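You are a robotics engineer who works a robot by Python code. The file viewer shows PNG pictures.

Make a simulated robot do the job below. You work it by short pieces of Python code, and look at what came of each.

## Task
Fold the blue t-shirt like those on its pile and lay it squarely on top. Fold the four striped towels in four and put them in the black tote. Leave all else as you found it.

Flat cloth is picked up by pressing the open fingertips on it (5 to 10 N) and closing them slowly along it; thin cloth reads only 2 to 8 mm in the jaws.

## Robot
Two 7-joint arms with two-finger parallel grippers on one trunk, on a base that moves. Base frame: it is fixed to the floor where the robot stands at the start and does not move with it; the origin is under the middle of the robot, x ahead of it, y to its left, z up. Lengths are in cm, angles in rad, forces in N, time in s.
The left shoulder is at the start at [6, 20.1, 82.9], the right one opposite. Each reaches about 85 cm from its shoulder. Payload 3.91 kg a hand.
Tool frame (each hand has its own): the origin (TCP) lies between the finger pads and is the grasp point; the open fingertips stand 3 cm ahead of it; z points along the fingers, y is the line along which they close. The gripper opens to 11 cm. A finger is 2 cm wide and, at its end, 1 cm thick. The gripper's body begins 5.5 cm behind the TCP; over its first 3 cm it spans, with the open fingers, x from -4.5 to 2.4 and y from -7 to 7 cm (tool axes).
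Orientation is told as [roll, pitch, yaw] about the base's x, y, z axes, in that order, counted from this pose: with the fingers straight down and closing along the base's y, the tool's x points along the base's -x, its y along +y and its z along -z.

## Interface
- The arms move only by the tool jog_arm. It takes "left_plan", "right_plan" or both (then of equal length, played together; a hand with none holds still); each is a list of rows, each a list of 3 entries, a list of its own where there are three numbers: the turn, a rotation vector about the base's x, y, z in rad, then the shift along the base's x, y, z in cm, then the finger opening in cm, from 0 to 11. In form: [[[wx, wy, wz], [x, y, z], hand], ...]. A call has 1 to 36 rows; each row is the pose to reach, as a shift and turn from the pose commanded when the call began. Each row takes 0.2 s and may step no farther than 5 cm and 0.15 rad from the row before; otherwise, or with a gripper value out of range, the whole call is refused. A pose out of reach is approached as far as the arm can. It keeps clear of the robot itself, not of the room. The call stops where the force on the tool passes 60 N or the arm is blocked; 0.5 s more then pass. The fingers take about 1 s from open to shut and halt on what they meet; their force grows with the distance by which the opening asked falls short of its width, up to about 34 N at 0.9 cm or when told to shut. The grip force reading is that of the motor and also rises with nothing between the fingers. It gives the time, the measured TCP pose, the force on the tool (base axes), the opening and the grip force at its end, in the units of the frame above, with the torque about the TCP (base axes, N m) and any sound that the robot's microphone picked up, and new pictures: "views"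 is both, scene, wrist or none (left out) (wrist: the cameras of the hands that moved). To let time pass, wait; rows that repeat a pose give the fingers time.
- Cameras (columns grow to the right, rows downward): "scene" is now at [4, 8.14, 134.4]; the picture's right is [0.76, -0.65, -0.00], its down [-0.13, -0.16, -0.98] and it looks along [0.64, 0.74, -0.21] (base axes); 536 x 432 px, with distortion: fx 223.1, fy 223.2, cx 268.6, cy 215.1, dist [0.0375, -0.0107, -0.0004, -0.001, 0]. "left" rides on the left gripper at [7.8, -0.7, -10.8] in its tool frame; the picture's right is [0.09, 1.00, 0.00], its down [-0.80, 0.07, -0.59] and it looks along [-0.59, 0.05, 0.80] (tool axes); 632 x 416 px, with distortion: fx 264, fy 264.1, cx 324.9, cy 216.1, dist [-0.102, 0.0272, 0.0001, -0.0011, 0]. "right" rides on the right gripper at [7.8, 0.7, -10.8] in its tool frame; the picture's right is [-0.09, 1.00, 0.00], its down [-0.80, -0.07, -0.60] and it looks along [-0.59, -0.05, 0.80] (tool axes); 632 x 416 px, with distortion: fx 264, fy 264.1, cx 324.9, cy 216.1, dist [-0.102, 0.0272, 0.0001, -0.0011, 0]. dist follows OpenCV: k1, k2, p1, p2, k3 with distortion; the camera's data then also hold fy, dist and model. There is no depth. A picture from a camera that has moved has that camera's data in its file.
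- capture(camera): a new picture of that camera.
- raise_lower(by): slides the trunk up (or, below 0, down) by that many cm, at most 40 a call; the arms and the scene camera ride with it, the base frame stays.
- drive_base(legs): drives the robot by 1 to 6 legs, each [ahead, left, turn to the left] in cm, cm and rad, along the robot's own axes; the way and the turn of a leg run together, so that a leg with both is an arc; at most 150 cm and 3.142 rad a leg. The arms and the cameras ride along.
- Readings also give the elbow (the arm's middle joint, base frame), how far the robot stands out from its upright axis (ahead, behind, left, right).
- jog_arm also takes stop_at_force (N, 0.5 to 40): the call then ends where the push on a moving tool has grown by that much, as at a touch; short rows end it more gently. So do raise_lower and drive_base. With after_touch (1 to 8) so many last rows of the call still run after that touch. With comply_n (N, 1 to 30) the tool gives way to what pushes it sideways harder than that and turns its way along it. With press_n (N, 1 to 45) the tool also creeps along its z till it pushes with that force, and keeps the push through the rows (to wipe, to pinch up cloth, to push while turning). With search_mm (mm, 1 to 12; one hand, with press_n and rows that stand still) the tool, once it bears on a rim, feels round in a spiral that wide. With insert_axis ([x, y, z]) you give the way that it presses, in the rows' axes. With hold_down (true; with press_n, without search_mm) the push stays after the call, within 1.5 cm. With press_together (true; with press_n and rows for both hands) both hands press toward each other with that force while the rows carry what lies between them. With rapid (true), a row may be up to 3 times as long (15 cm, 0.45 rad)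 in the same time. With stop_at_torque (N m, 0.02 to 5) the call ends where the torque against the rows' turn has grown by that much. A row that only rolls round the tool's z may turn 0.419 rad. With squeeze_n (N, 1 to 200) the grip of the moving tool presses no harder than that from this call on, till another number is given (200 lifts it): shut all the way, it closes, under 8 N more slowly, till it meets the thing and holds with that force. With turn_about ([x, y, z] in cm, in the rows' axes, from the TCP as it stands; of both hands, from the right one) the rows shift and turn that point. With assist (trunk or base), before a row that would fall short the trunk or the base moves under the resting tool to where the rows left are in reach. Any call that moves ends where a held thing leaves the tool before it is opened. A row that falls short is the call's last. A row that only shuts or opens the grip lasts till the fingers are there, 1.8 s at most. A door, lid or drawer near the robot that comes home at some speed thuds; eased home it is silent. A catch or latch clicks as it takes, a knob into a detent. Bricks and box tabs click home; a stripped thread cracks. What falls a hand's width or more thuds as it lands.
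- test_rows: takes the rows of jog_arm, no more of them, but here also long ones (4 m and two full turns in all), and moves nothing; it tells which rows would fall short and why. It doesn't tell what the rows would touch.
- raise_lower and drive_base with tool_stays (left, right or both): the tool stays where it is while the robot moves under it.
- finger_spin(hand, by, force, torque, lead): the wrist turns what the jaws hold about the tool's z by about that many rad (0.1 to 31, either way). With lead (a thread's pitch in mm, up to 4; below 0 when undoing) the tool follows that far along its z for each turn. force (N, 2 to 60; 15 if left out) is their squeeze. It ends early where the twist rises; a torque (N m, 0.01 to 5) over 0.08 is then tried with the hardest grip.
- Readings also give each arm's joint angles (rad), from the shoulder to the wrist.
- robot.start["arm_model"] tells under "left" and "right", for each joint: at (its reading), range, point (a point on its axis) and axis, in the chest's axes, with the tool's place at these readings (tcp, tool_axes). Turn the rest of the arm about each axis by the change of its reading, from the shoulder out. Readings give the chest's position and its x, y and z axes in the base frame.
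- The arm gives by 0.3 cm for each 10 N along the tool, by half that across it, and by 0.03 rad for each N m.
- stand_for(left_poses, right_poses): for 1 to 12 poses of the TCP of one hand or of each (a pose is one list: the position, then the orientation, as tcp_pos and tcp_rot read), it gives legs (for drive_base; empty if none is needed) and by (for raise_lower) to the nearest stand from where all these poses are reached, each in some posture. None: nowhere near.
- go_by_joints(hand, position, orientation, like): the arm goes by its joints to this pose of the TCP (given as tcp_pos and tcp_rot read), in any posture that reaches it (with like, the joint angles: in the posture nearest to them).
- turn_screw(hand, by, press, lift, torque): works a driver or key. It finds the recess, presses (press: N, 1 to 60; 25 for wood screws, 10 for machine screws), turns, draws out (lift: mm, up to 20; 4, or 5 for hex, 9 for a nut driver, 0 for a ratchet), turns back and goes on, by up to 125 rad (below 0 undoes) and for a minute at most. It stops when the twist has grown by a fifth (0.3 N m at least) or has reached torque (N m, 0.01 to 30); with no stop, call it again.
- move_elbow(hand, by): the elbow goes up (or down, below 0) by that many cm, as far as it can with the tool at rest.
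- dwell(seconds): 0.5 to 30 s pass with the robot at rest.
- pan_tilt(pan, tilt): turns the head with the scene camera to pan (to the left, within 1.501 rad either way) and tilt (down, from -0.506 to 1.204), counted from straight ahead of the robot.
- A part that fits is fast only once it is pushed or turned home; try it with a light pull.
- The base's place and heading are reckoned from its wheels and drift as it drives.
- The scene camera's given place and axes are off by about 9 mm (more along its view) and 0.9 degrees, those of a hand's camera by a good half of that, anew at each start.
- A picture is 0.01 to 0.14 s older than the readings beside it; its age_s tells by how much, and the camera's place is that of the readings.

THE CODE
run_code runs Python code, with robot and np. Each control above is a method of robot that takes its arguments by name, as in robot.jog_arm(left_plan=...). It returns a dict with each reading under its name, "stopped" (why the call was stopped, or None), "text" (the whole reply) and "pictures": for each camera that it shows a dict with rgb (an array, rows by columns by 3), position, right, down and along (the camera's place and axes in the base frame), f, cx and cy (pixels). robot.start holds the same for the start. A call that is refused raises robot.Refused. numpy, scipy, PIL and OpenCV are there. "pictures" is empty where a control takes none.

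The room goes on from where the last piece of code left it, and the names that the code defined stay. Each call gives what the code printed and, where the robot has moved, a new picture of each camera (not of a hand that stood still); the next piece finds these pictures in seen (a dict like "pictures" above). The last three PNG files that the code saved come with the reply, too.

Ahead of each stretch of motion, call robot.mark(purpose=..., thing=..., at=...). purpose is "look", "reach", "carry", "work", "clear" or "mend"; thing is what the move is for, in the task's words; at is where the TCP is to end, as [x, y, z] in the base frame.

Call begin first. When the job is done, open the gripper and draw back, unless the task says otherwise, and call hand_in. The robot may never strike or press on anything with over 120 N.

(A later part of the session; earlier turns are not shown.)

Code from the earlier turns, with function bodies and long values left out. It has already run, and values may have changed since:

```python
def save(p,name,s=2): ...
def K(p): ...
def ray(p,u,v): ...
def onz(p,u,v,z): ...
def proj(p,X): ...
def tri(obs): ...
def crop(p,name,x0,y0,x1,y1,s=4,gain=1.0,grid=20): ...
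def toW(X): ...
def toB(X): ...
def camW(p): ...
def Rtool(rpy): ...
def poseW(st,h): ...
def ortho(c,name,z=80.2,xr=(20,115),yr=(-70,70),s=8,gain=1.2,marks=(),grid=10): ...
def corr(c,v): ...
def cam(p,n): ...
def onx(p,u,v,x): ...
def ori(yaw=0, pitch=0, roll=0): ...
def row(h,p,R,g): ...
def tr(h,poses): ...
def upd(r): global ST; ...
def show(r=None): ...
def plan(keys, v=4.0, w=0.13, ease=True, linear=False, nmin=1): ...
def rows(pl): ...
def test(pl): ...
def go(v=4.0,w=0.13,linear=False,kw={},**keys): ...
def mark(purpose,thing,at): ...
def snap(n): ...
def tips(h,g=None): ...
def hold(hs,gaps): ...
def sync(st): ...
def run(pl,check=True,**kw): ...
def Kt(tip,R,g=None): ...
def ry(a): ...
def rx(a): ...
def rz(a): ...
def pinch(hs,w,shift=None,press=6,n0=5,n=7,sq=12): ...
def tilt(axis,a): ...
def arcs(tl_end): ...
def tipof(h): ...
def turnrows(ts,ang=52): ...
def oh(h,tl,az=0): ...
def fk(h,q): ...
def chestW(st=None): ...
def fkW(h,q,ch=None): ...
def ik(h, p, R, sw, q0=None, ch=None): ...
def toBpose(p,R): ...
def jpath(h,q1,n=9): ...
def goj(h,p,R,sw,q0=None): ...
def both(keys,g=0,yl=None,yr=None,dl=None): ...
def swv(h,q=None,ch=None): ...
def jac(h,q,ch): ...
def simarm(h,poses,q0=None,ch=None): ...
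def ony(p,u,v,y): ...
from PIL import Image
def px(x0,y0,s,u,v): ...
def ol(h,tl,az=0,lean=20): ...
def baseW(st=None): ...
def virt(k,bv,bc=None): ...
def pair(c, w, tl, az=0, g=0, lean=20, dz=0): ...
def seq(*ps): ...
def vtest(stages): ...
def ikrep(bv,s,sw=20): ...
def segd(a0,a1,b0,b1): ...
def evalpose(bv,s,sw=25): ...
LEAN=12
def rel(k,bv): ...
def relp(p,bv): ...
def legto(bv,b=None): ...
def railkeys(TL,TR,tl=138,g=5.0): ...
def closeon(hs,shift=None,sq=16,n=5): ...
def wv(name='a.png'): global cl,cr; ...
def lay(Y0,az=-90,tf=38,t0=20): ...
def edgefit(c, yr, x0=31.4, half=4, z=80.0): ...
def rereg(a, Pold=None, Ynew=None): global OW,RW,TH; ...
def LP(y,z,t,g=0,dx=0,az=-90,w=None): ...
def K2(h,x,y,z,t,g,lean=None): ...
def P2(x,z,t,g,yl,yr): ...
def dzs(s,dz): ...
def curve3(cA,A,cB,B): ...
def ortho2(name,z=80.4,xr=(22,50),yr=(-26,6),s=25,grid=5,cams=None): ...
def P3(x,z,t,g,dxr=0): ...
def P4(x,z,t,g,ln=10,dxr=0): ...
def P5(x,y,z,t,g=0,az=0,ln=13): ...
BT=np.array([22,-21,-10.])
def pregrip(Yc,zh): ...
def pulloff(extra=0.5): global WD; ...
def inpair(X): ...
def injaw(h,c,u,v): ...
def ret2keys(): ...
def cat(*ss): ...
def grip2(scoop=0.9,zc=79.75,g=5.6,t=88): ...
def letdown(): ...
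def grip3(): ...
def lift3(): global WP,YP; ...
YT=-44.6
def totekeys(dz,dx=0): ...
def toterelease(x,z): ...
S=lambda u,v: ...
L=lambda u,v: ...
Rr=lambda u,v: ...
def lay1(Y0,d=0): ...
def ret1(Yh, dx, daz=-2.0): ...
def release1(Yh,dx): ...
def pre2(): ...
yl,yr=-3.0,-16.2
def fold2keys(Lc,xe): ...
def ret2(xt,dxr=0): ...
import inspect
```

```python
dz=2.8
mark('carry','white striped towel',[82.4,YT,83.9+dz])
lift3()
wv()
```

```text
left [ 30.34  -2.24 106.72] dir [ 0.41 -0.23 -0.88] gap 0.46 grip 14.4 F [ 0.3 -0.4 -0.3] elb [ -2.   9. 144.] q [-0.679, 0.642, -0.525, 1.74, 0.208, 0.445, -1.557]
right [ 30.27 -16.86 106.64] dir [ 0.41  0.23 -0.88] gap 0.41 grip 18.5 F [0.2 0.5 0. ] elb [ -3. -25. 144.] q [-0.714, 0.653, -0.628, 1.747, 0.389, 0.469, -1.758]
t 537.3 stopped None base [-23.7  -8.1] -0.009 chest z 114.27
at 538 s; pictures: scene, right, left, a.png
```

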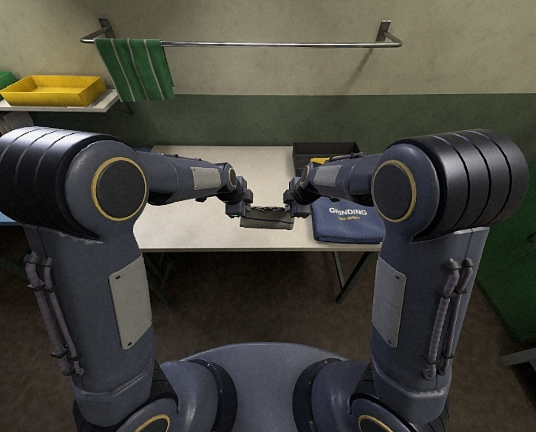

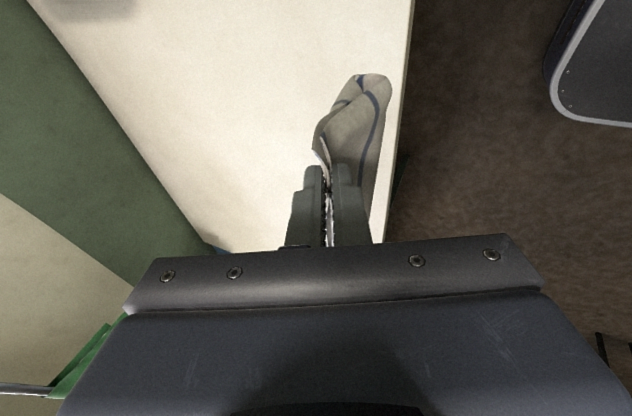

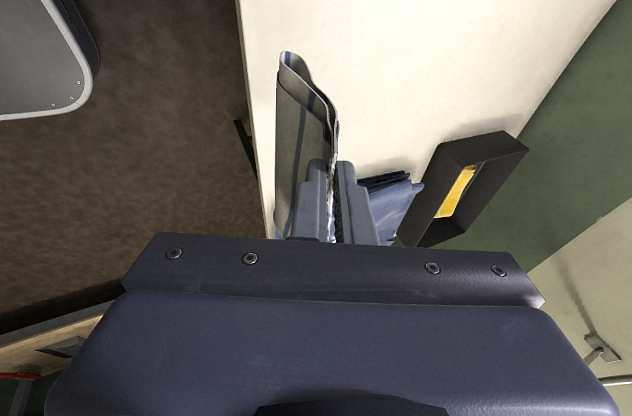

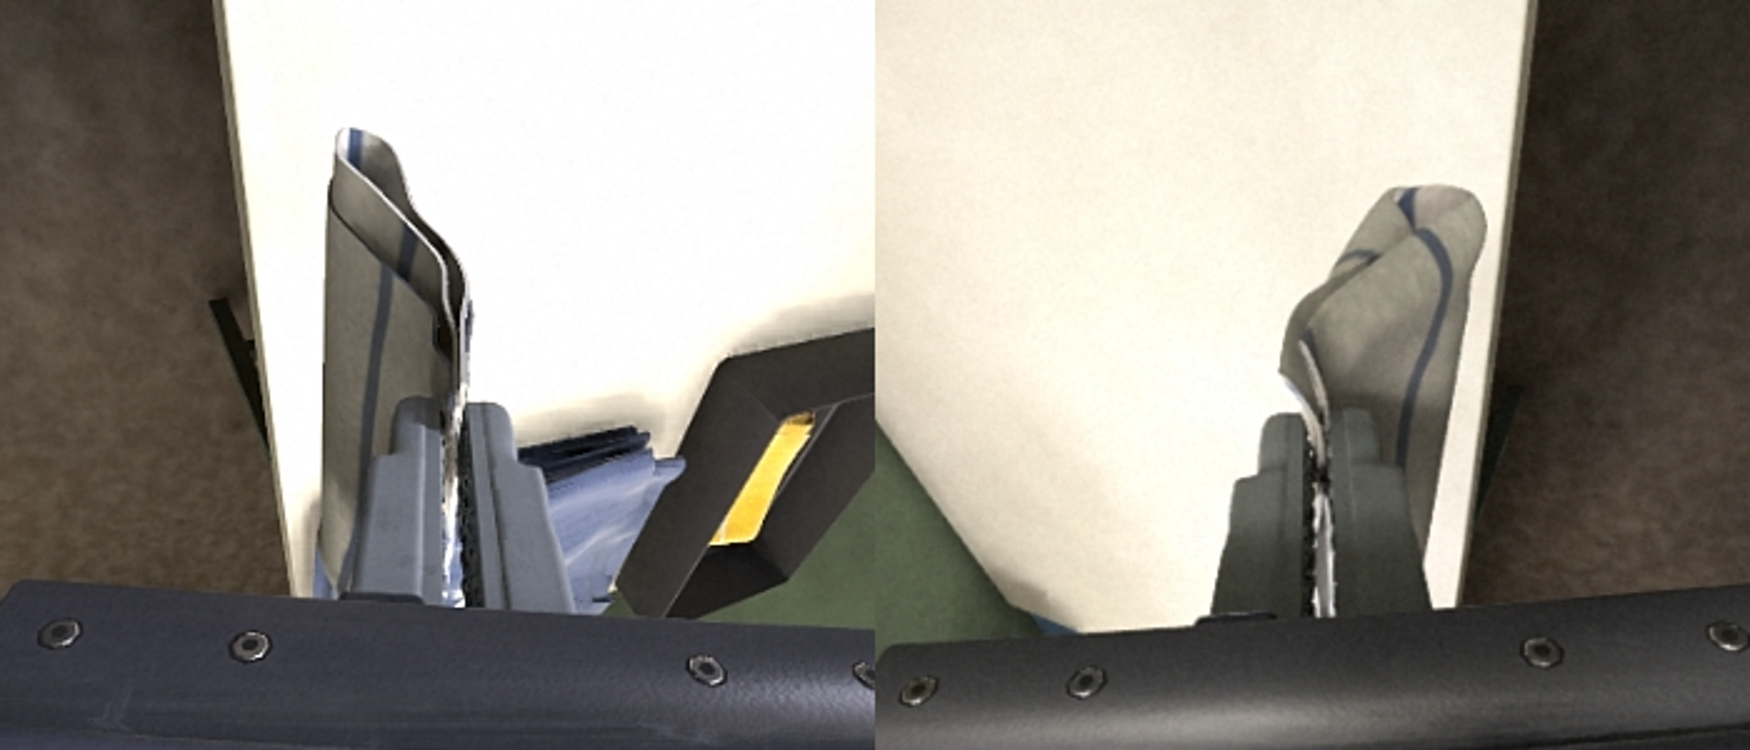

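```python
print(BT,legto(BT))
r=robot.drive_base(legs=[legto(BT)]);upd(r);show()
cs=snap('scene');cl=snap('left');cr=snap('right')
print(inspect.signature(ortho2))
ortho2('o.png',z=89.2,xr=(62,104),yr=(-64,-18),s=14,cams=(cs,cl,cr))
```

```text
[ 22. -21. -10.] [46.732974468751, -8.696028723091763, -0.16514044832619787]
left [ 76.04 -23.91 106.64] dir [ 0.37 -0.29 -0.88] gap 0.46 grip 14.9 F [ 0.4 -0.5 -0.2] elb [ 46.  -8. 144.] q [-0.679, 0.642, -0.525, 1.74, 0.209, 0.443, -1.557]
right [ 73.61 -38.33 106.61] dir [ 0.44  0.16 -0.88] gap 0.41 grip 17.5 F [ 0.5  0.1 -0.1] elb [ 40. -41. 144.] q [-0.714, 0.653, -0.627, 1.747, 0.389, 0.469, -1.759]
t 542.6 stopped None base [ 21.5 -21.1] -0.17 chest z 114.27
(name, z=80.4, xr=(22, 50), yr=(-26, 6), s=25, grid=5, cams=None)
at 543 s; pictures: scene, right, left, o.png
```

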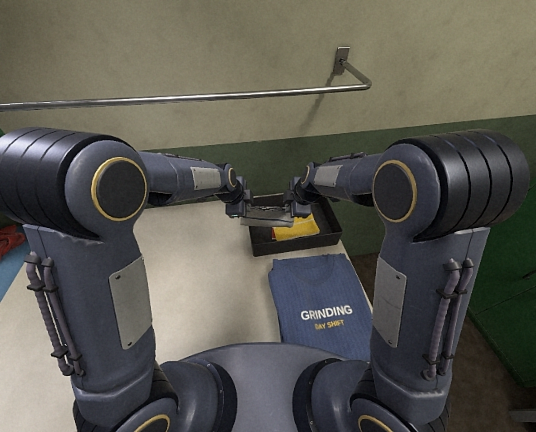

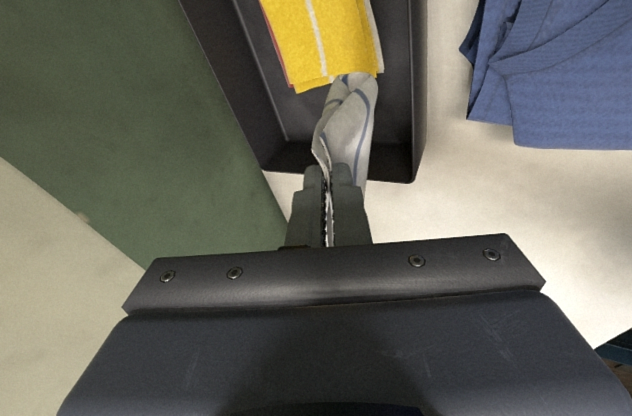

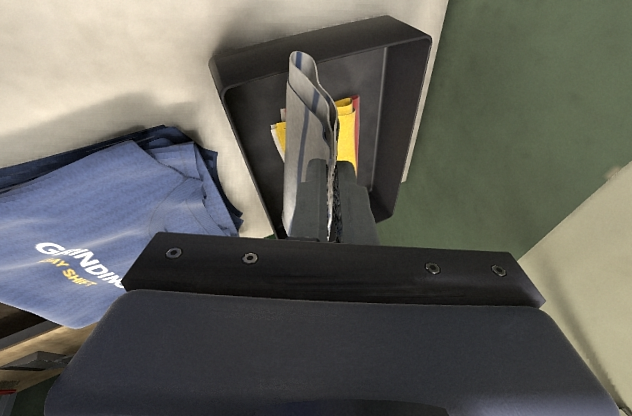

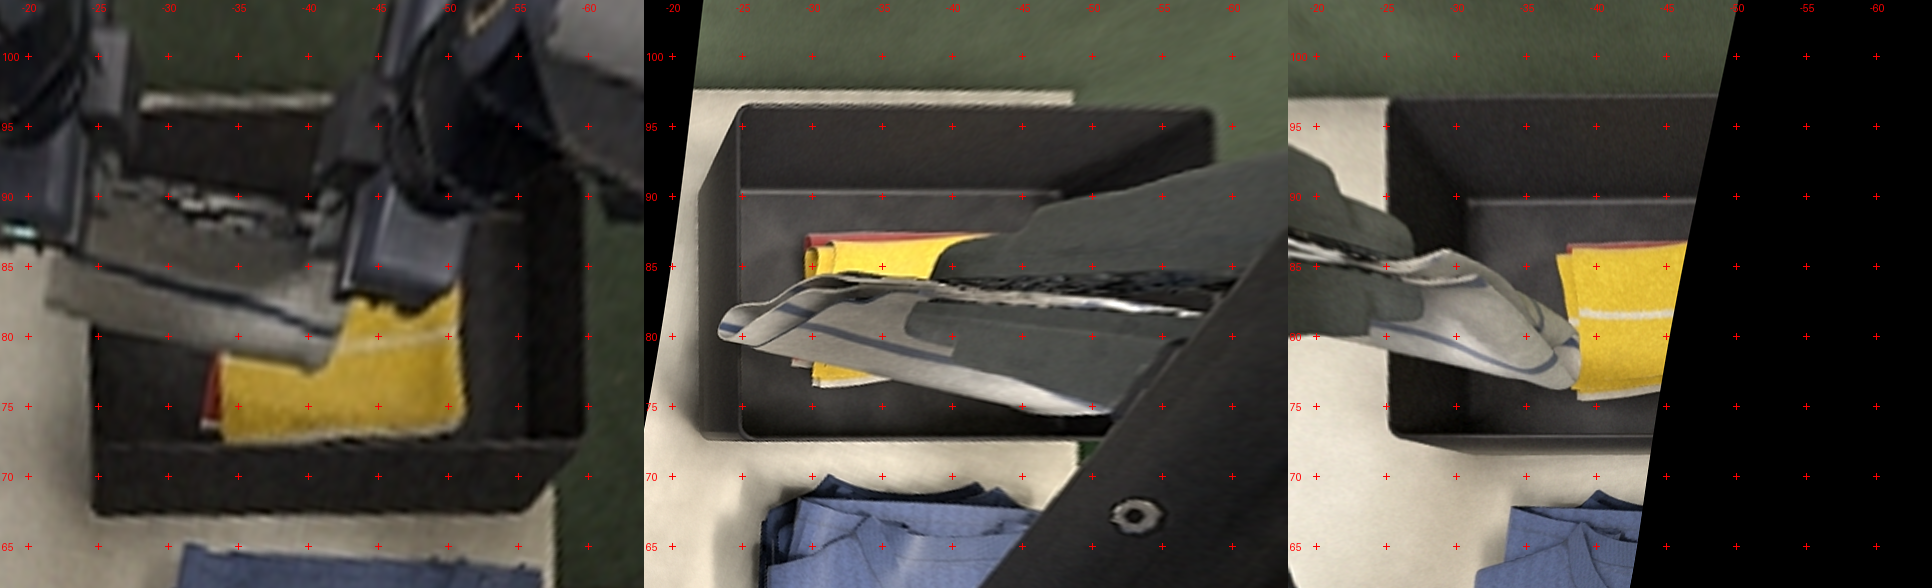

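```python
ortho2('o.png',z=82.2,xr=(70,100),yr=(-62,-26),s=16,cams=(cs,cl,cr))
pl=plan(totekeys(dz,0.5),2.6,0.12)
print(robot.test_rows(**rows(totekeys(dz,0.5)))['text'])
```

```text
every row is in reach
at 543 s; pictures: scene, o.png
```

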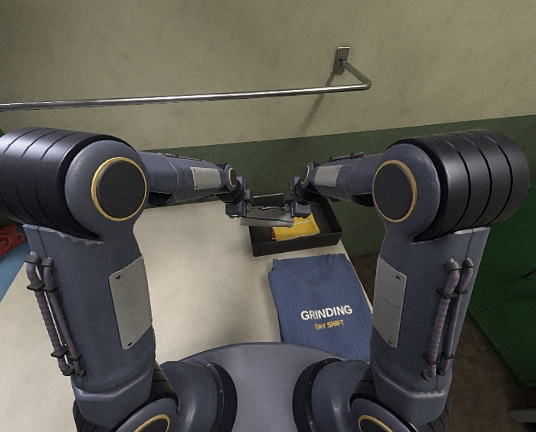

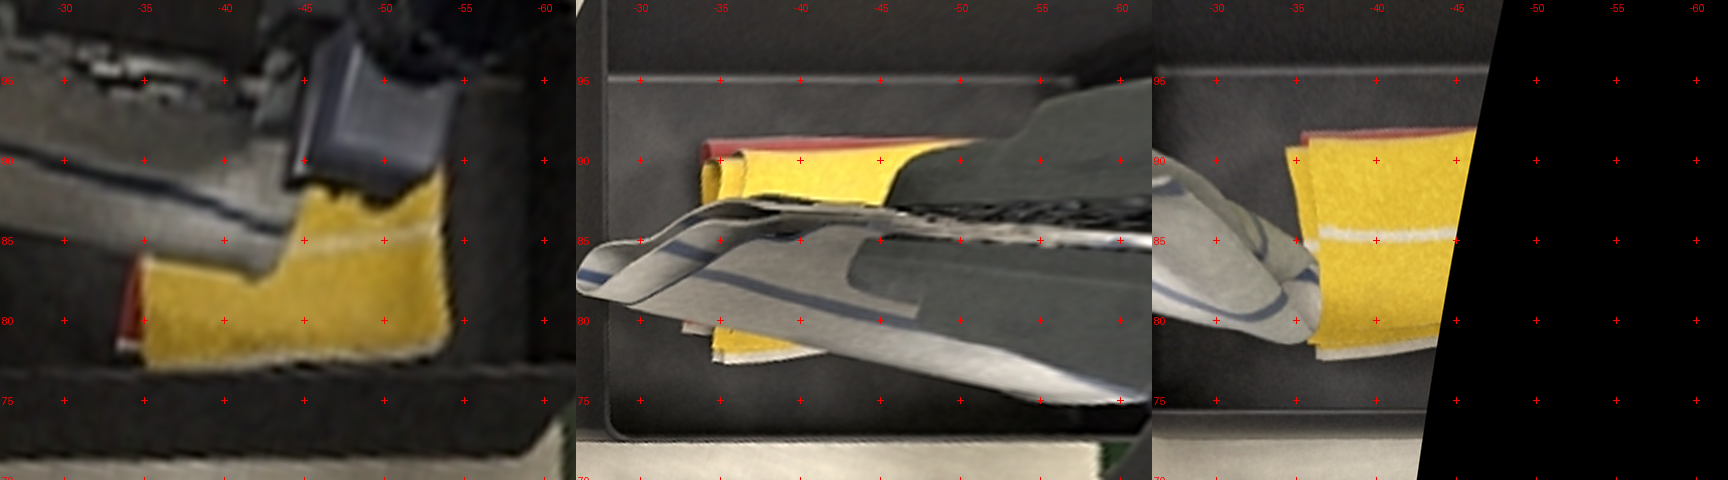

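```python
run(plan(totekeys(dz,0.3),2.6,0.12));show()
wv()
```

```text
left [ 81.96 -37.26  89.57] dir [ 0.26 -0.22 -0.94] gap 0.46 grip 14.1 F [ 0.3 -0.5 -0.2] elb [ 55. -21. 128.] q [-0.602, 1.318, -0.471, 1.122, 0.323, 0.562, -1.223]
right [ 81.91 -51.91  89.5 ] dir [ 0.25  0.23 -0.94] gap 0.41 grip 17.5 F [0.2 0.5 0.3] elb [ 53. -50. 129.] q [-0.079, 1.119, -0.398, 1.143, 0.452, 0.733, -2.183]
t 547.0 stopped None base [ 21.5 -21.1] -0.17 chest z 114.18
at 547 s; pictures: scene, right, left, a.png
```

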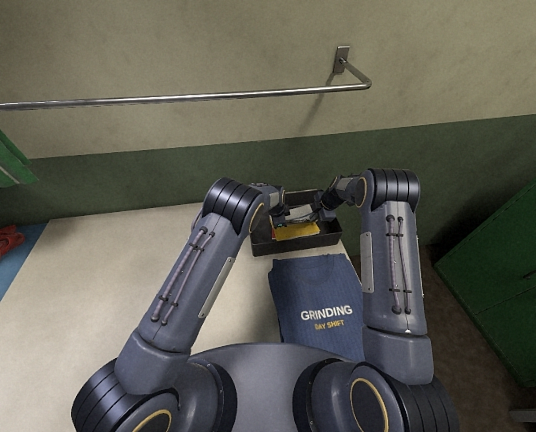

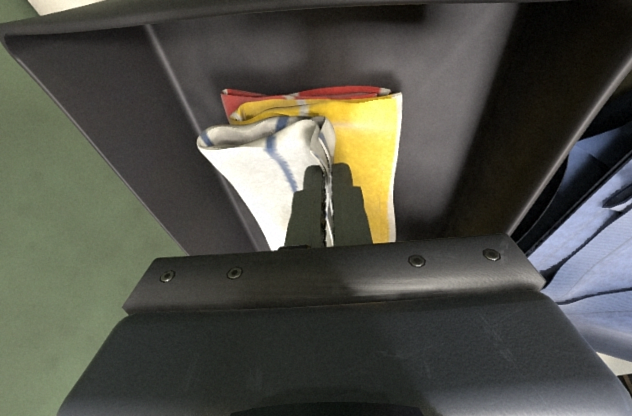

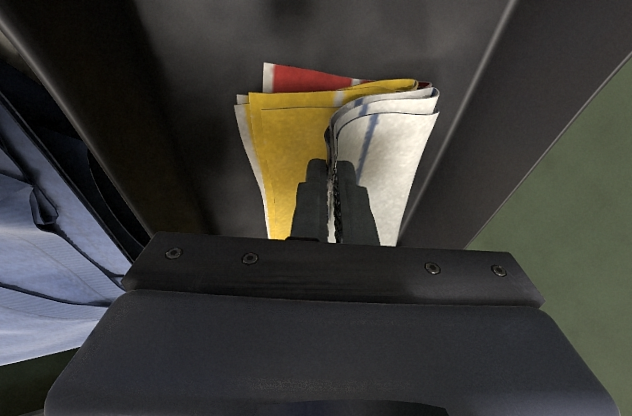

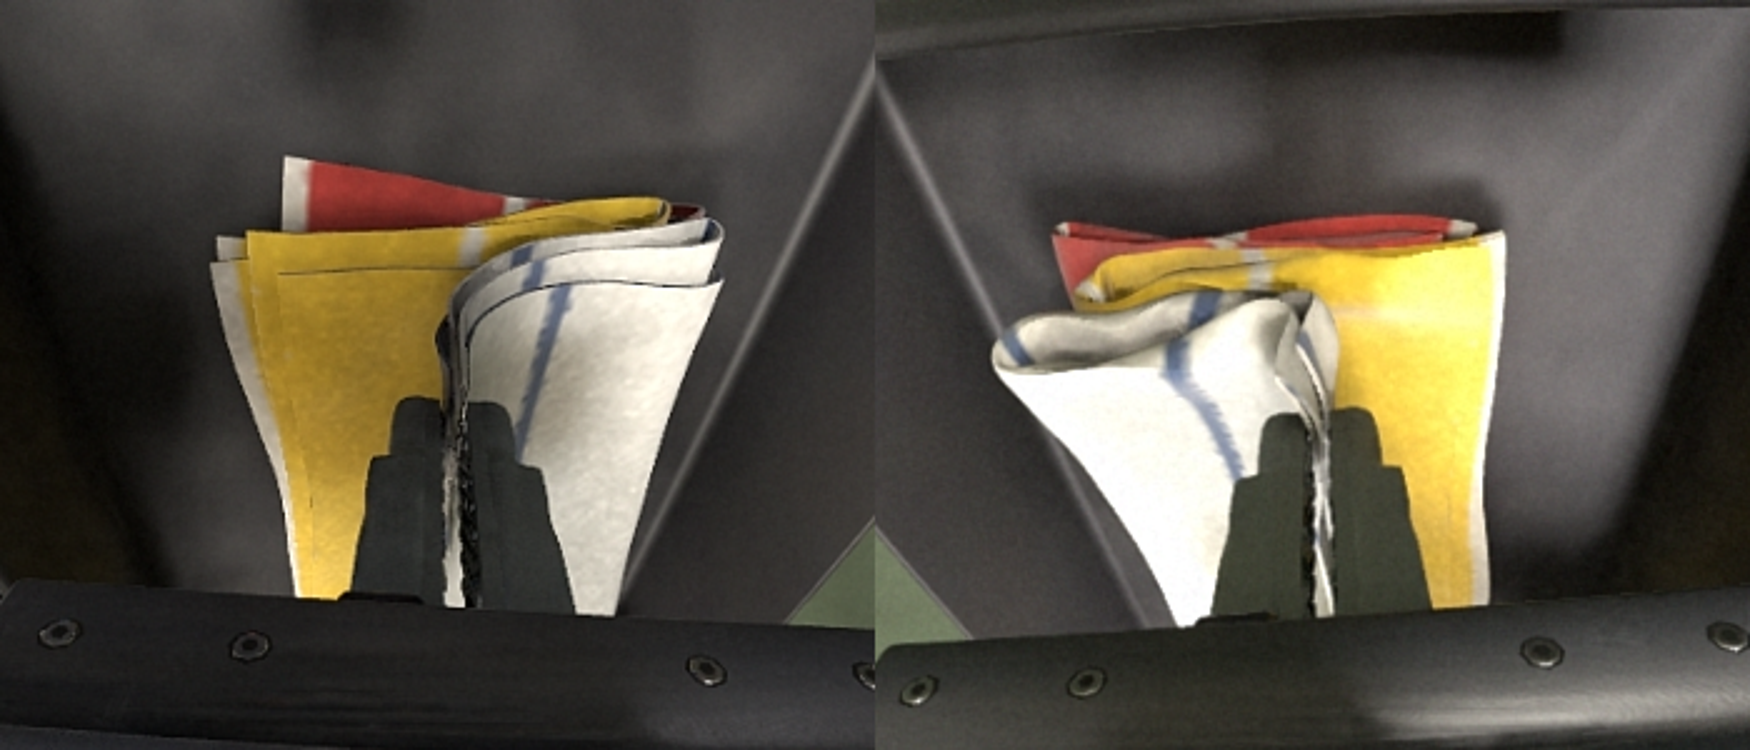

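```python
mark('clear','white striped towel',[78,-40,100])
toterelease(81.0,86.2);show()
wv()
cs=snap('scene')
ortho2('o.png',z=83.2,xr=(70,100),yr=(-62,-26),s=16,cams=(cs,cl,cr))
```

```text
left [ 76.3  -32.7  102.43] dir [ 0.56 -0.22 -0.8 ] gap 5.05 grip 0.0 F [ 0.3 -0.6 -0.1] elb [ 44. -19. 140.] q [-0.955, 0.948, -0.675, 1.71, 0.222, 0.154, -1.157]
right [ 76.33 -47.37 102.38] dir [ 0.55  0.22 -0.8 ] gap 5.02 grip 0.1 F [ 0.5 -0.1  0.1] elb [ 42. -52. 141.] q [-0.131, 0.637, -0.208, 1.73, 0.545, 0.281, -2.403]
t 551.1 stopped None base [ 21.5 -21.1] -0.17 chest z 114.33
at 551 s; pictures: scene, right, left, a.png, o.png
```

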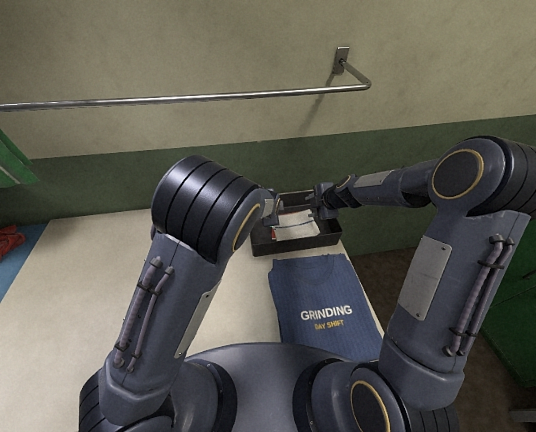

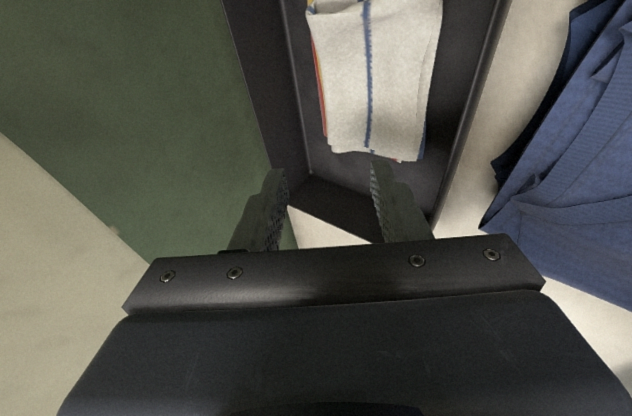

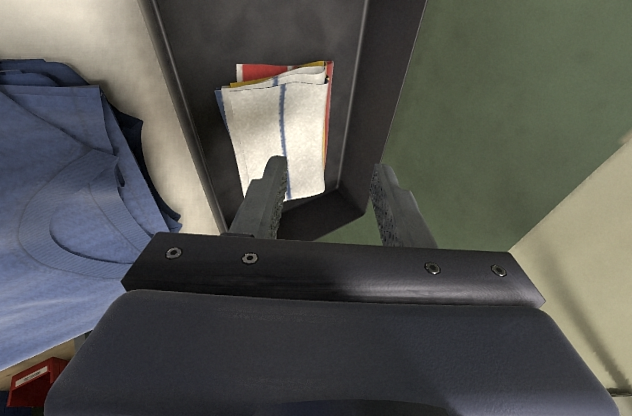

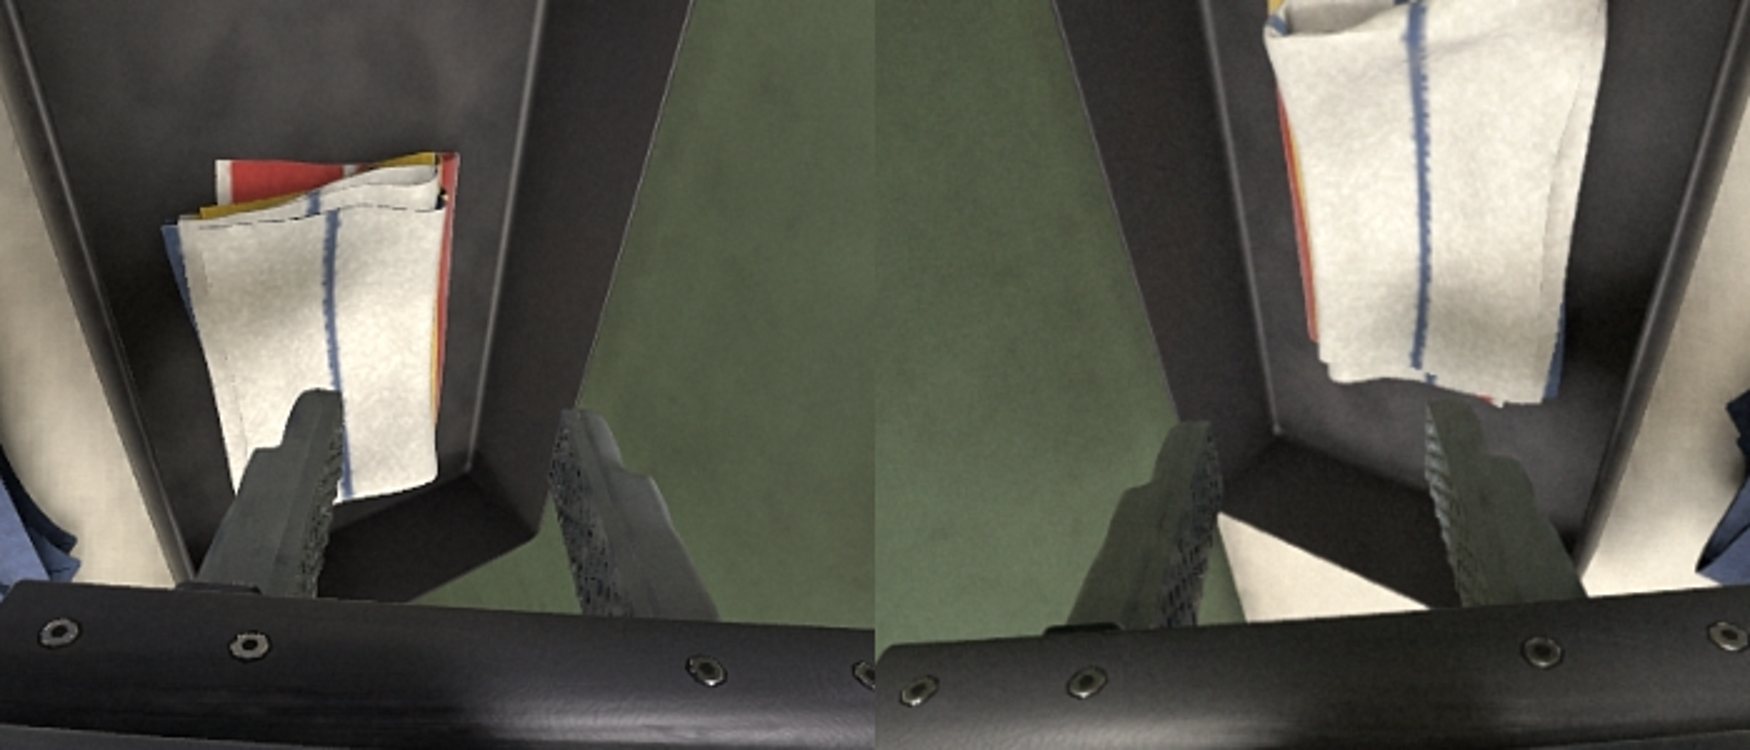

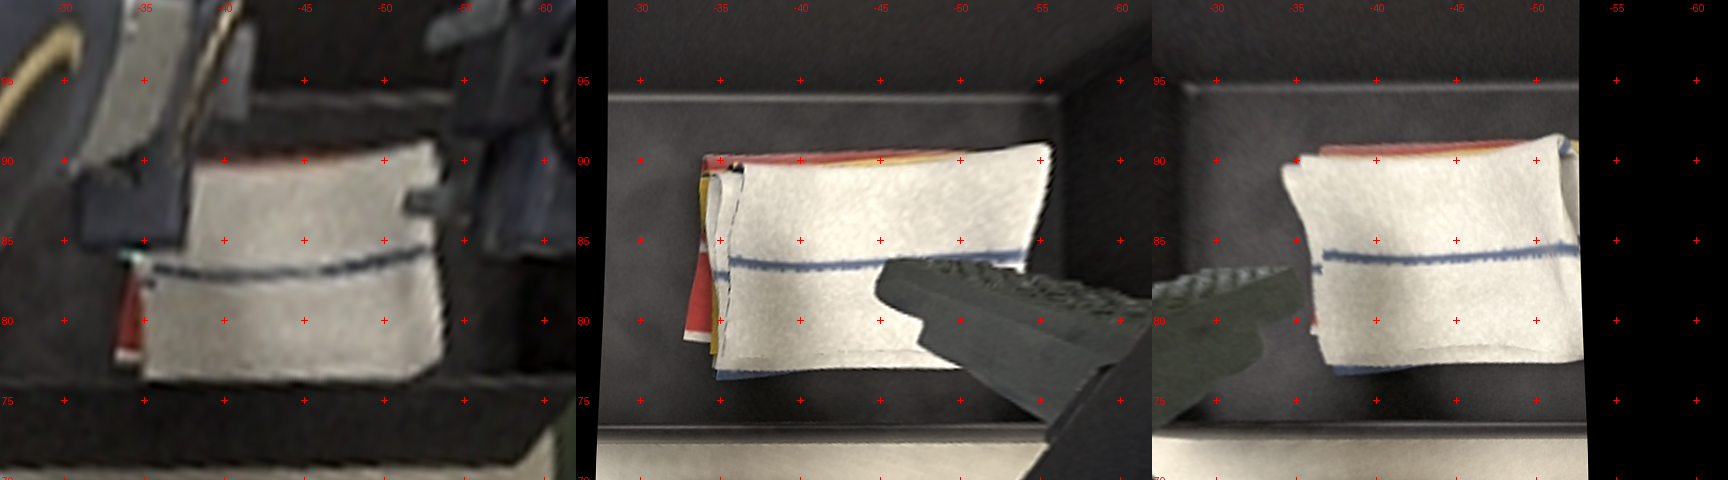

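```python
Yc=43.0
mark('reach','green striped towel',[84.5,Yc,117.5])
print(legto([6.5,41.5,0]))
r=robot.drive_base(legs=[legto([6.5,41.5,0])]);upd(r);show();print(r['text'][:300])
cs=snap('scene');cl=snap('left');cr=snap('right')
print(edgefit(cs,(-5,58)))
Image.fromarray(cs['rgb'][20:220,100:400]).resize((1500,1000),Image.BICUBIC).save('s.png')
```

```text
[-20.31359962924929, 61.21419553688158, 0.17039247687323508]
left [ 63.48  40.7  102.43] dir [ 0.59 -0.13 -0.8 ] gap 5.05 grip 0.0 F [ 0.4 -0.5  0.1] elb [ 29.  49. 140.] q [-0.956, 0.949, -0.675, 1.71, 0.222, 0.155, -1.157]
right [ 65.85  26.28 102.4 ] dir [ 0.51  0.31 -0.8 ] gap 5.02 grip 0.1 F [0.3 0.3 0.2] elb [ 33.  16. 141.] q [-0.131, 0.635, -0.208, 1.733, 0.545, 0.281, -2.403]
t 555.1 stopped None base [ 7.4 42.8] -0.004 chest z 114.33
time: 555.1
left_tcp_pos: [8.27, 143.53, 102.43]
left_tcp_rot: [0.625, -0.183, -1.147]
left_force: [0.6, -0.3, 0.1]
left_wrist_torque: [0.02, 0.06, 0.05]
left_finger_gap: 5.05
left_grip_force: 0.0
left_joint angles: [-0.956, 0.949, -0.675, 1.71, 0.222, 0.155, -1.157]
left_elbow: [-26.4, 137.9, 140.5
(array([-2.40000e-03,  3.20062e+01]), 53, 0.03)
at 555 s; pictures: scene, right, left, s.png
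```

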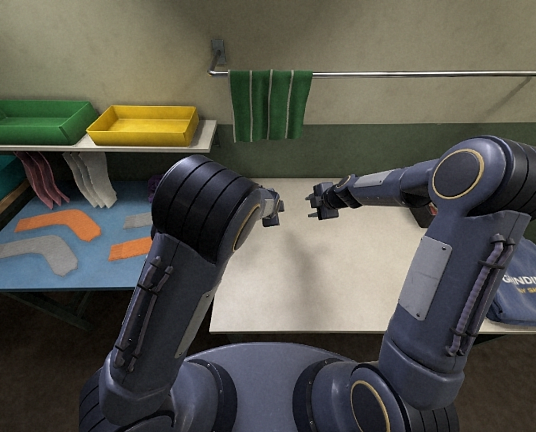

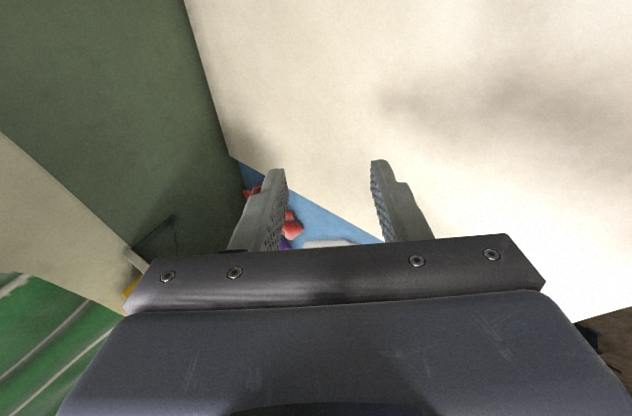

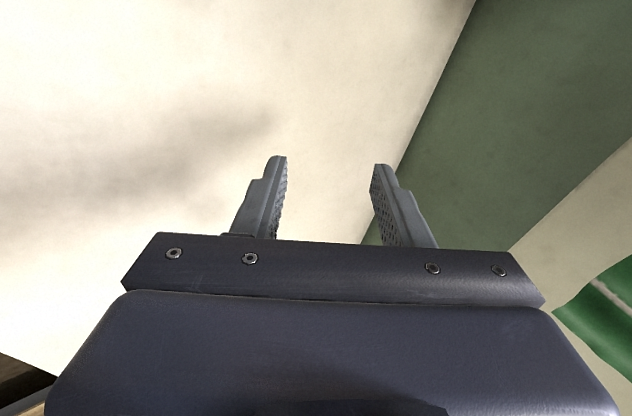

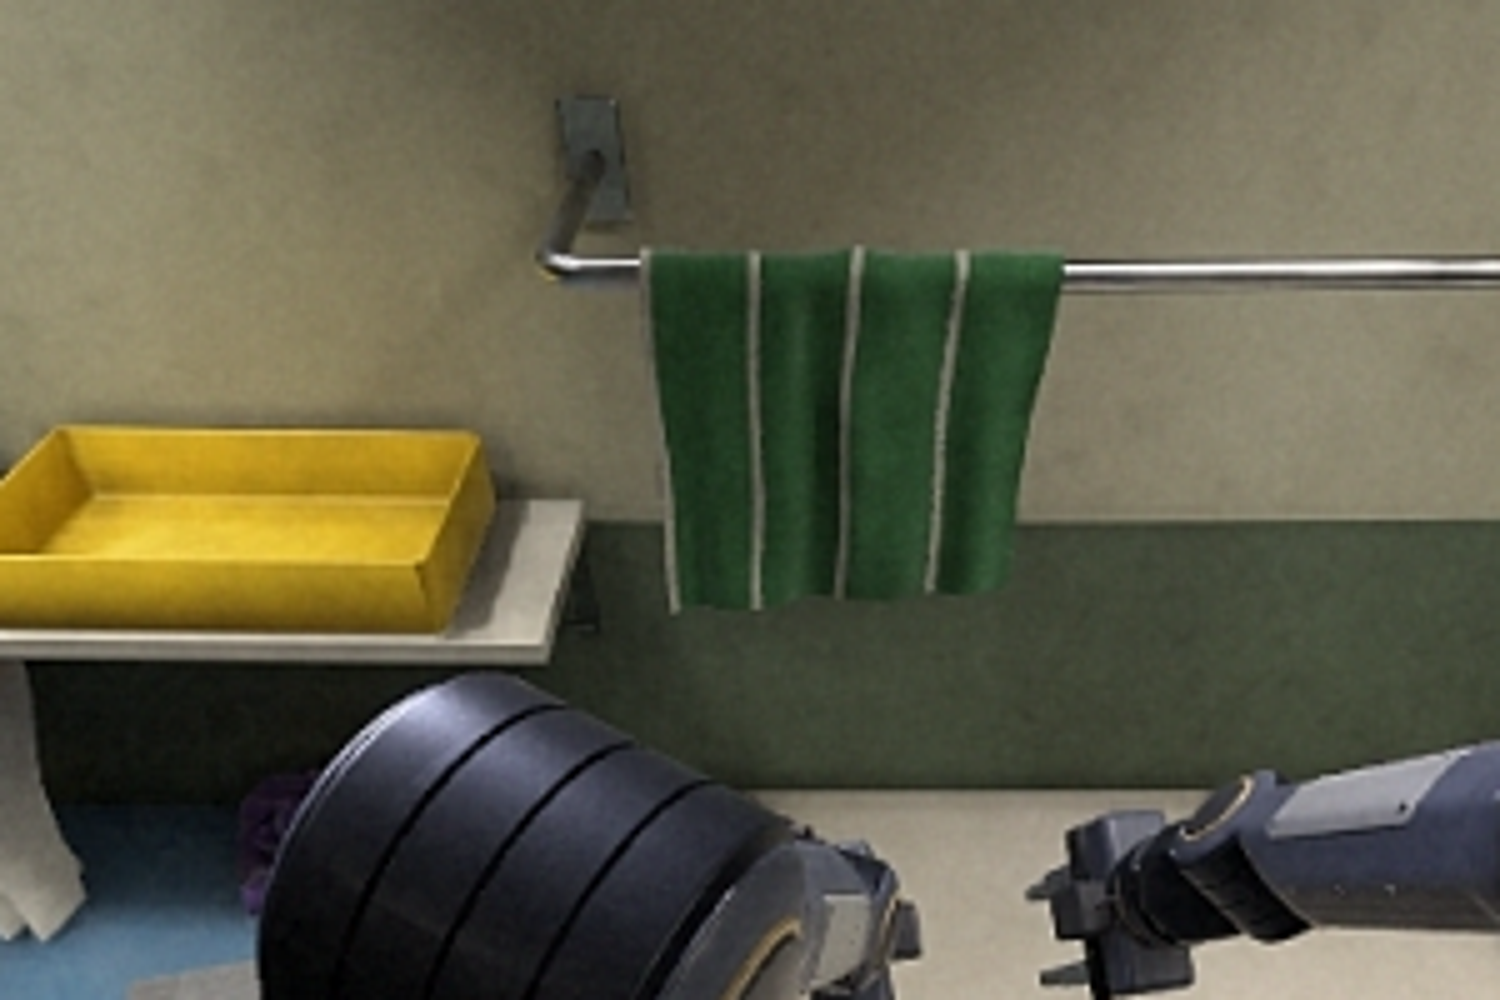

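```python
rereg([-0.0024,32.06])
cs=snap('scene')
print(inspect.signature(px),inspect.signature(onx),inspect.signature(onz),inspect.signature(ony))
S=lambda u,v:px(100,20,5,u,v)
print('table back',onz(cs,*S(1000,790),80))
Xw=onz(cs,*S(1000,790),80)[0]
print('green/white line',onx(cs,*S(1200,521),Xw))
for xw in(Xw,Xw+2):
    b=onx(cs,*S(585,500),xw);print('shelf back',b.round(1),'front',onz(cs,*S(548,648),b[2]).round(1),'tray fr bottom',onz(cs,*S(443,632),b[2]).round(1))
print('hemL',onx(cs,*S(672,612),84.5),'hemR',onx(cs,*S(1010,590),84.5))
print('topL',onx(cs,*S(642,252),85),'topR',onx(cs,*S(1064,256),85))
print('table corner',onz(cs,210,331,80))
print(LEAN)
s=railkeys([84.5,52.5,116.5],[84.5,33.5,118.3],g=4.5)
print(s['left'][1])
```

```text
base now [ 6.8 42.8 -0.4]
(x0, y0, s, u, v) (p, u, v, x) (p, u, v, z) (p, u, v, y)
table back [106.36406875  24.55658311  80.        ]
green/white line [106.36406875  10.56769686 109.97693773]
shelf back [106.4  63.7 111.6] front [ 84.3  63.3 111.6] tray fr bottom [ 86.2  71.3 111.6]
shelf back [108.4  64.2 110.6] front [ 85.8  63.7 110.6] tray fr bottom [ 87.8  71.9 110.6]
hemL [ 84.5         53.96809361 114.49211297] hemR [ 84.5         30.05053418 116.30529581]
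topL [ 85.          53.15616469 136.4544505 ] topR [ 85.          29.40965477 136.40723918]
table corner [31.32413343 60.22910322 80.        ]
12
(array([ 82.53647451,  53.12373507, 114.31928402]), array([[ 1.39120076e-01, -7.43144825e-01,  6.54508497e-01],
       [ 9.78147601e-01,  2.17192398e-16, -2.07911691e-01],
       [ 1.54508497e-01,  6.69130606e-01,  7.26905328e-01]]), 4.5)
at 555 s; pictures: none, as the robot has not moved
```

```python
Yc=42.0;zh=115.4
s=pregrip(Yc,zh)
print(robot.test_rows(**rows(s))['text'])
run(plan(s,4,0.14));show()
wv('b.png');cs=snap('scene')
Image.fromarray(cs['rgb'][50:200,190:350]).resize((1280,1200),Image.BICUBIC).save('s.png')
```

```text
every row is in reach
left [ 72.55  52.73 110.16] dir [ 0.8  -0.21  0.56] gap 5.05 grip 0.1 F [ 0.4 -0.7 -0.3] elb [ 42.  49. 125.] q [-0.539, 1.414, -0.787, 1.573, 0.286, -1.74, -1.321]
right [ 72.55  31.29 110.21] dir [0.8  0.21 0.56] gap 5.02 grip 0.0 F [ 0.9 -0.9  0.6] elb [ 42.   7. 118.] q [0.419, 1.292, 0.562, 1.571, -0.827, -1.443, -2.262]
t 558.1 stopped None base [ 6.8 42.8] -0.007 chest z 114.28
at 558 s; pictures: scene, right, left, b.png, s.png
```

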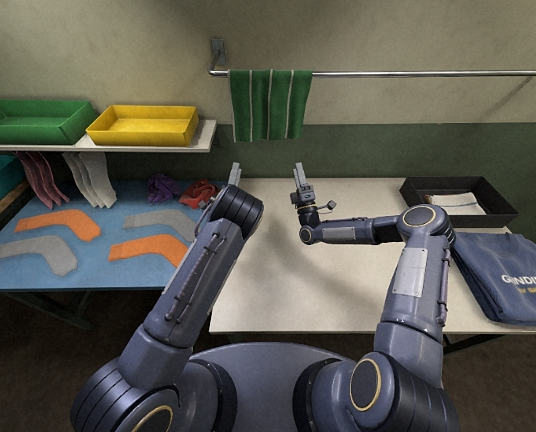

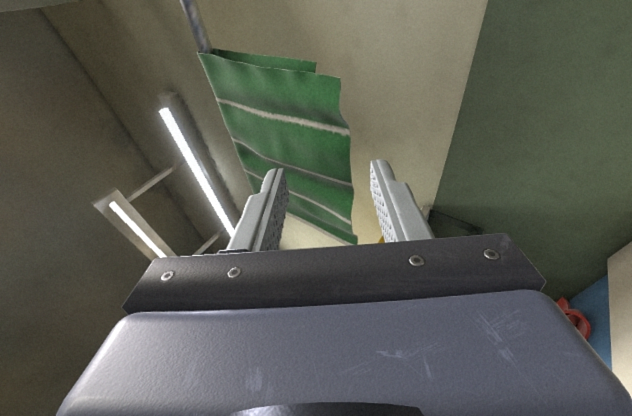

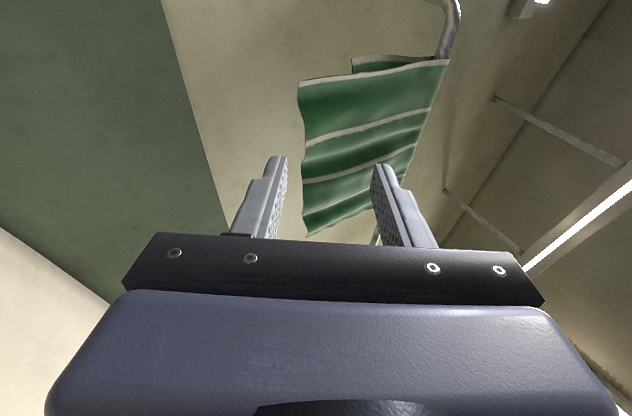

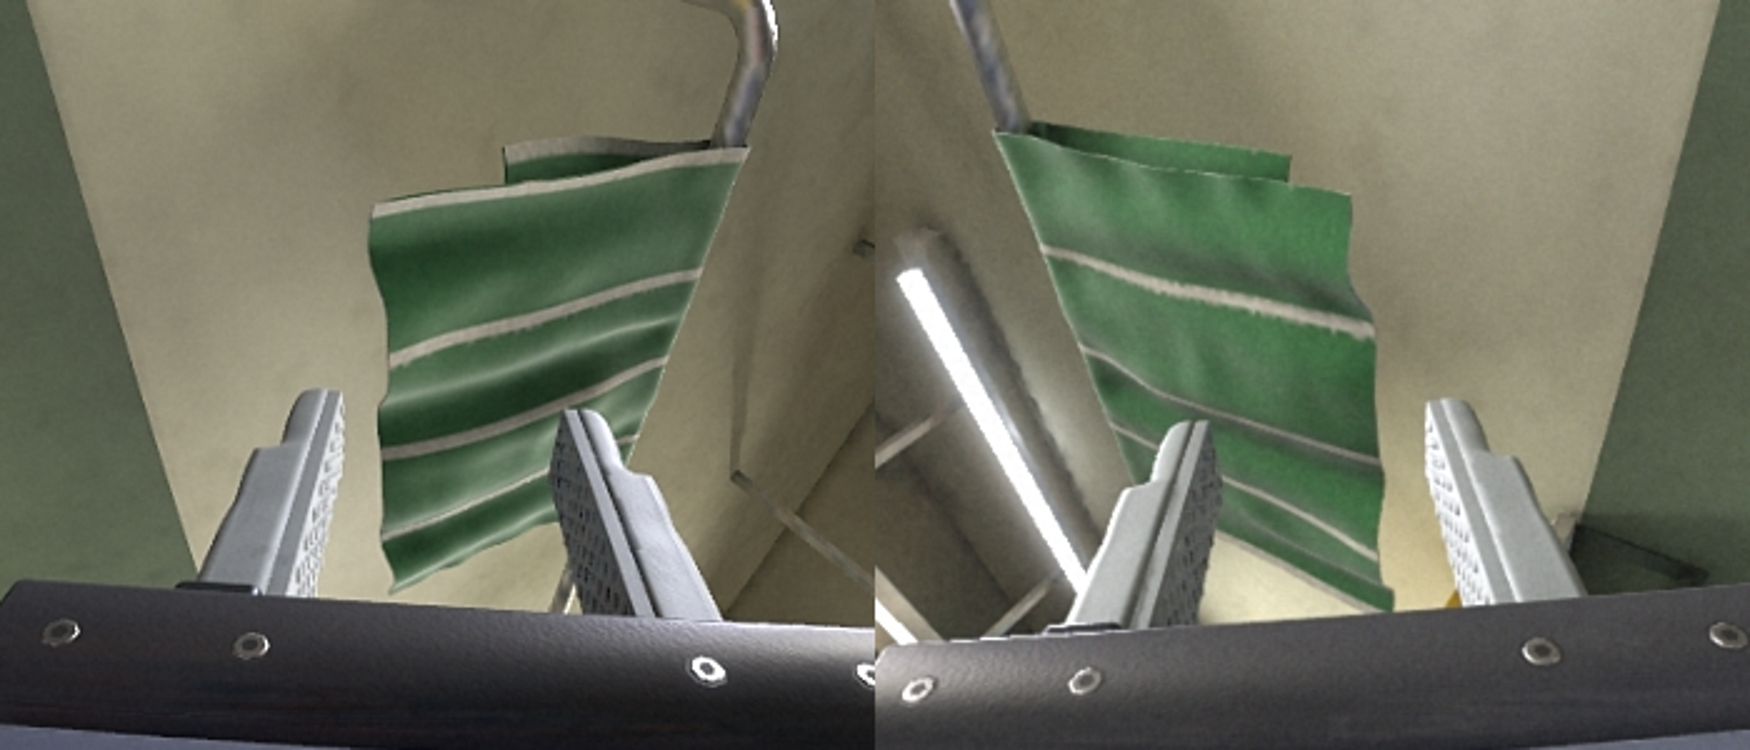

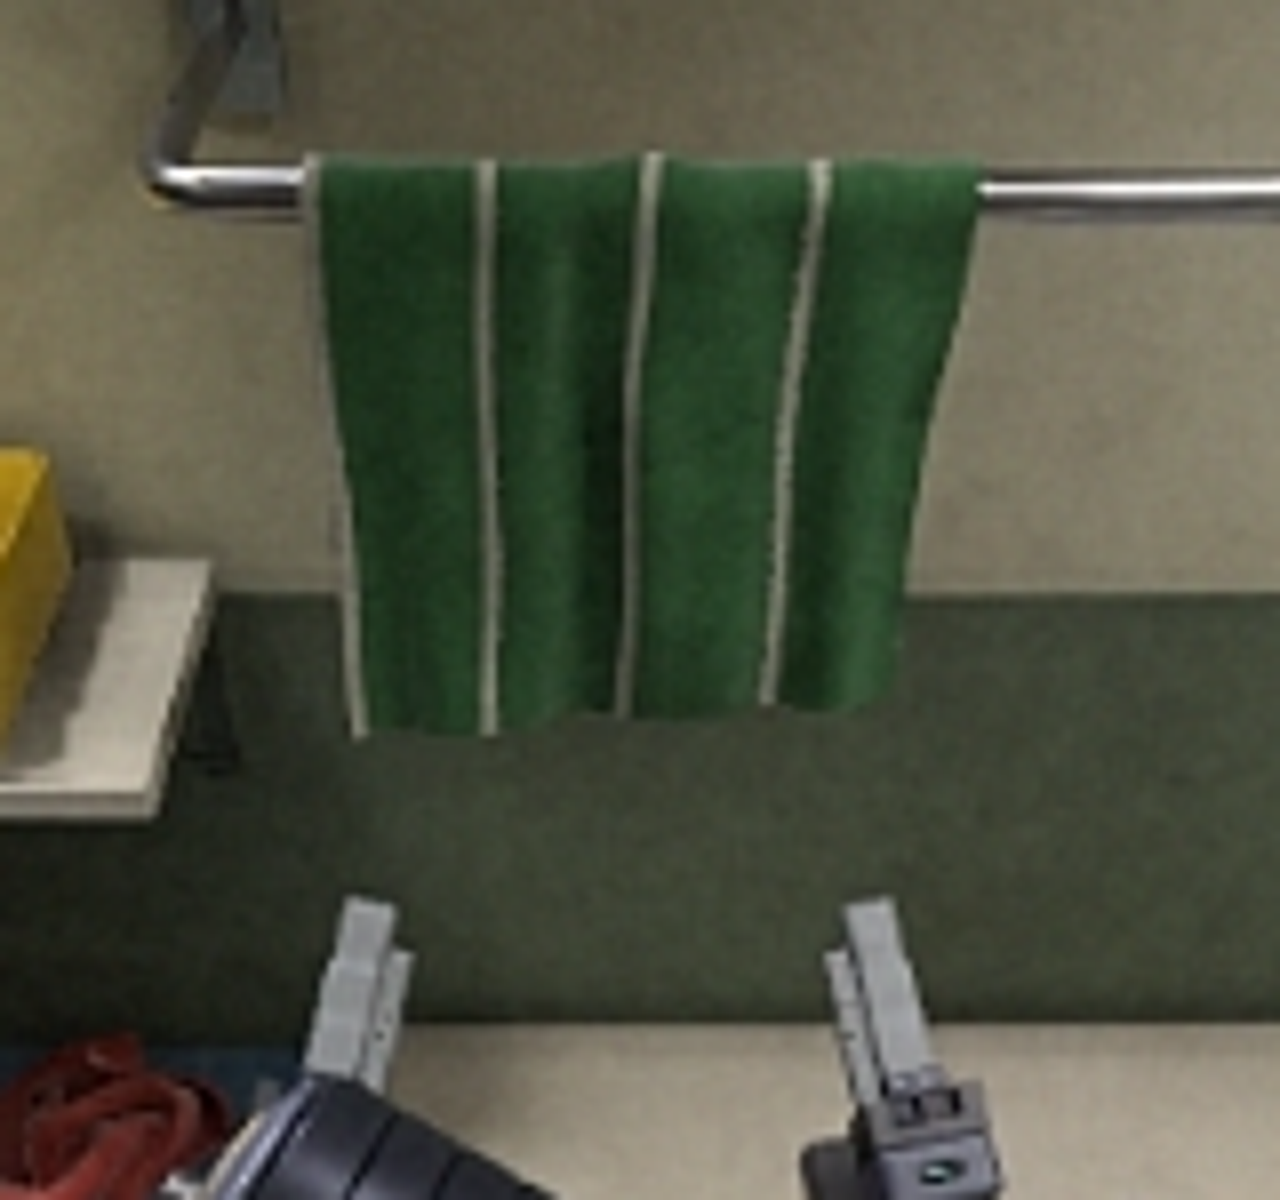

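```python
L=lambda u,v:(cl,*px(150,0,2.5,u,v));Rr=lambda u,v:(cr,*px(150,0,2.5,u-875,v));S=lambda u,v:(cs,*px(190,50,8,u,v))
def T_(*o):
    try: return tri(*o)
    except TypeError: return tri(list(o))
print('cornerL',T_(L(375,205),Rr(1393,612),S(352,740)))
print('s1',T_(L(389,361),Rr(1380,560),S(488,736)))
print('s2',T_(L(383,454),Rr(1380,462),S(622,717)))
print('s3',T_(L(382,538),Rr(1375,332),S(766,705)))
print('cornerR',T_(L(390,592),Rr(1351,195),S(893,700)))
print('cornerR 2',T_(L(390,592),Rr(1351,195)))
print('backL',onx(*L(505,147),87),'backR',onx(*Rr(1291,155),87))
```

```text
cornerL (array([ 84.33142578,  53.5098028 , 115.17168474]), [0.129715201728711, 0.7044240546664209, 0.7478593926454306])
s1 (array([ 83.59791354,  47.72480169, 115.5332225 ]), [0.0322637210384477, 0.3540068475387383, 0.36027183135258817])
s2 (array([ 84.52470071,  41.92698174, 115.94759474]), [0.12895591032178955, 0.32318246161408204, 0.3441355012559454])
s3 (array([ 84.90029229,  35.54478755, 116.25902352]), [0.11209619387175414, 0.30821621594085796, 0.3133925604644667])
cornerR (array([ 84.6535983 ,  30.20316965, 116.79499085]), [0.3447673933472448, 0.2970433106847709, 0.38984474076263004])
cornerR 2 (array([ 84.99517201,  30.14854564, 117.12099054]), [0.12322621525205886, 0.1232262152520479])
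backL [ 87.          53.54032335 122.76490222] backR [ 87.          29.86086422 121.21929499]
at 558 s; pictures: none, as the robot has not moved
```

```python
TL=[84.2,51.45,117.0];TR=[84.5,32.25,118.5]
s=railkeys(TL,TR,g=4.5)
print(robot.test_rows(**rows(s))['text'])
go(**s,v=3.0);show()
wv('b.png')
```

```text
every row is in reach
left [ 82.28  52.06 114.87] dir [ 0.66 -0.2   0.72] gap 4.47 grip 0.0 F [ 0.5 -0.6 -0.2] elb [ 45.  52. 120.] q [-0.365, 1.529, -0.813, 0.965, 0.309, -1.55, -1.424]
right [ 82.63  31.6  116.27] dir [0.65 0.21 0.73] gap 4.41 grip 0.1 F [ 1.1 -1.   0.7] elb [ 45.  13. 116.] q [0.243, 1.428, 0.572, 0.951, -0.948, -1.321, -2.007]
t 560.3 stopped None base [ 6.8 42.8] -0.007 chest z 114.33
at 560 s; pictures: scene, right, left, b.png
```

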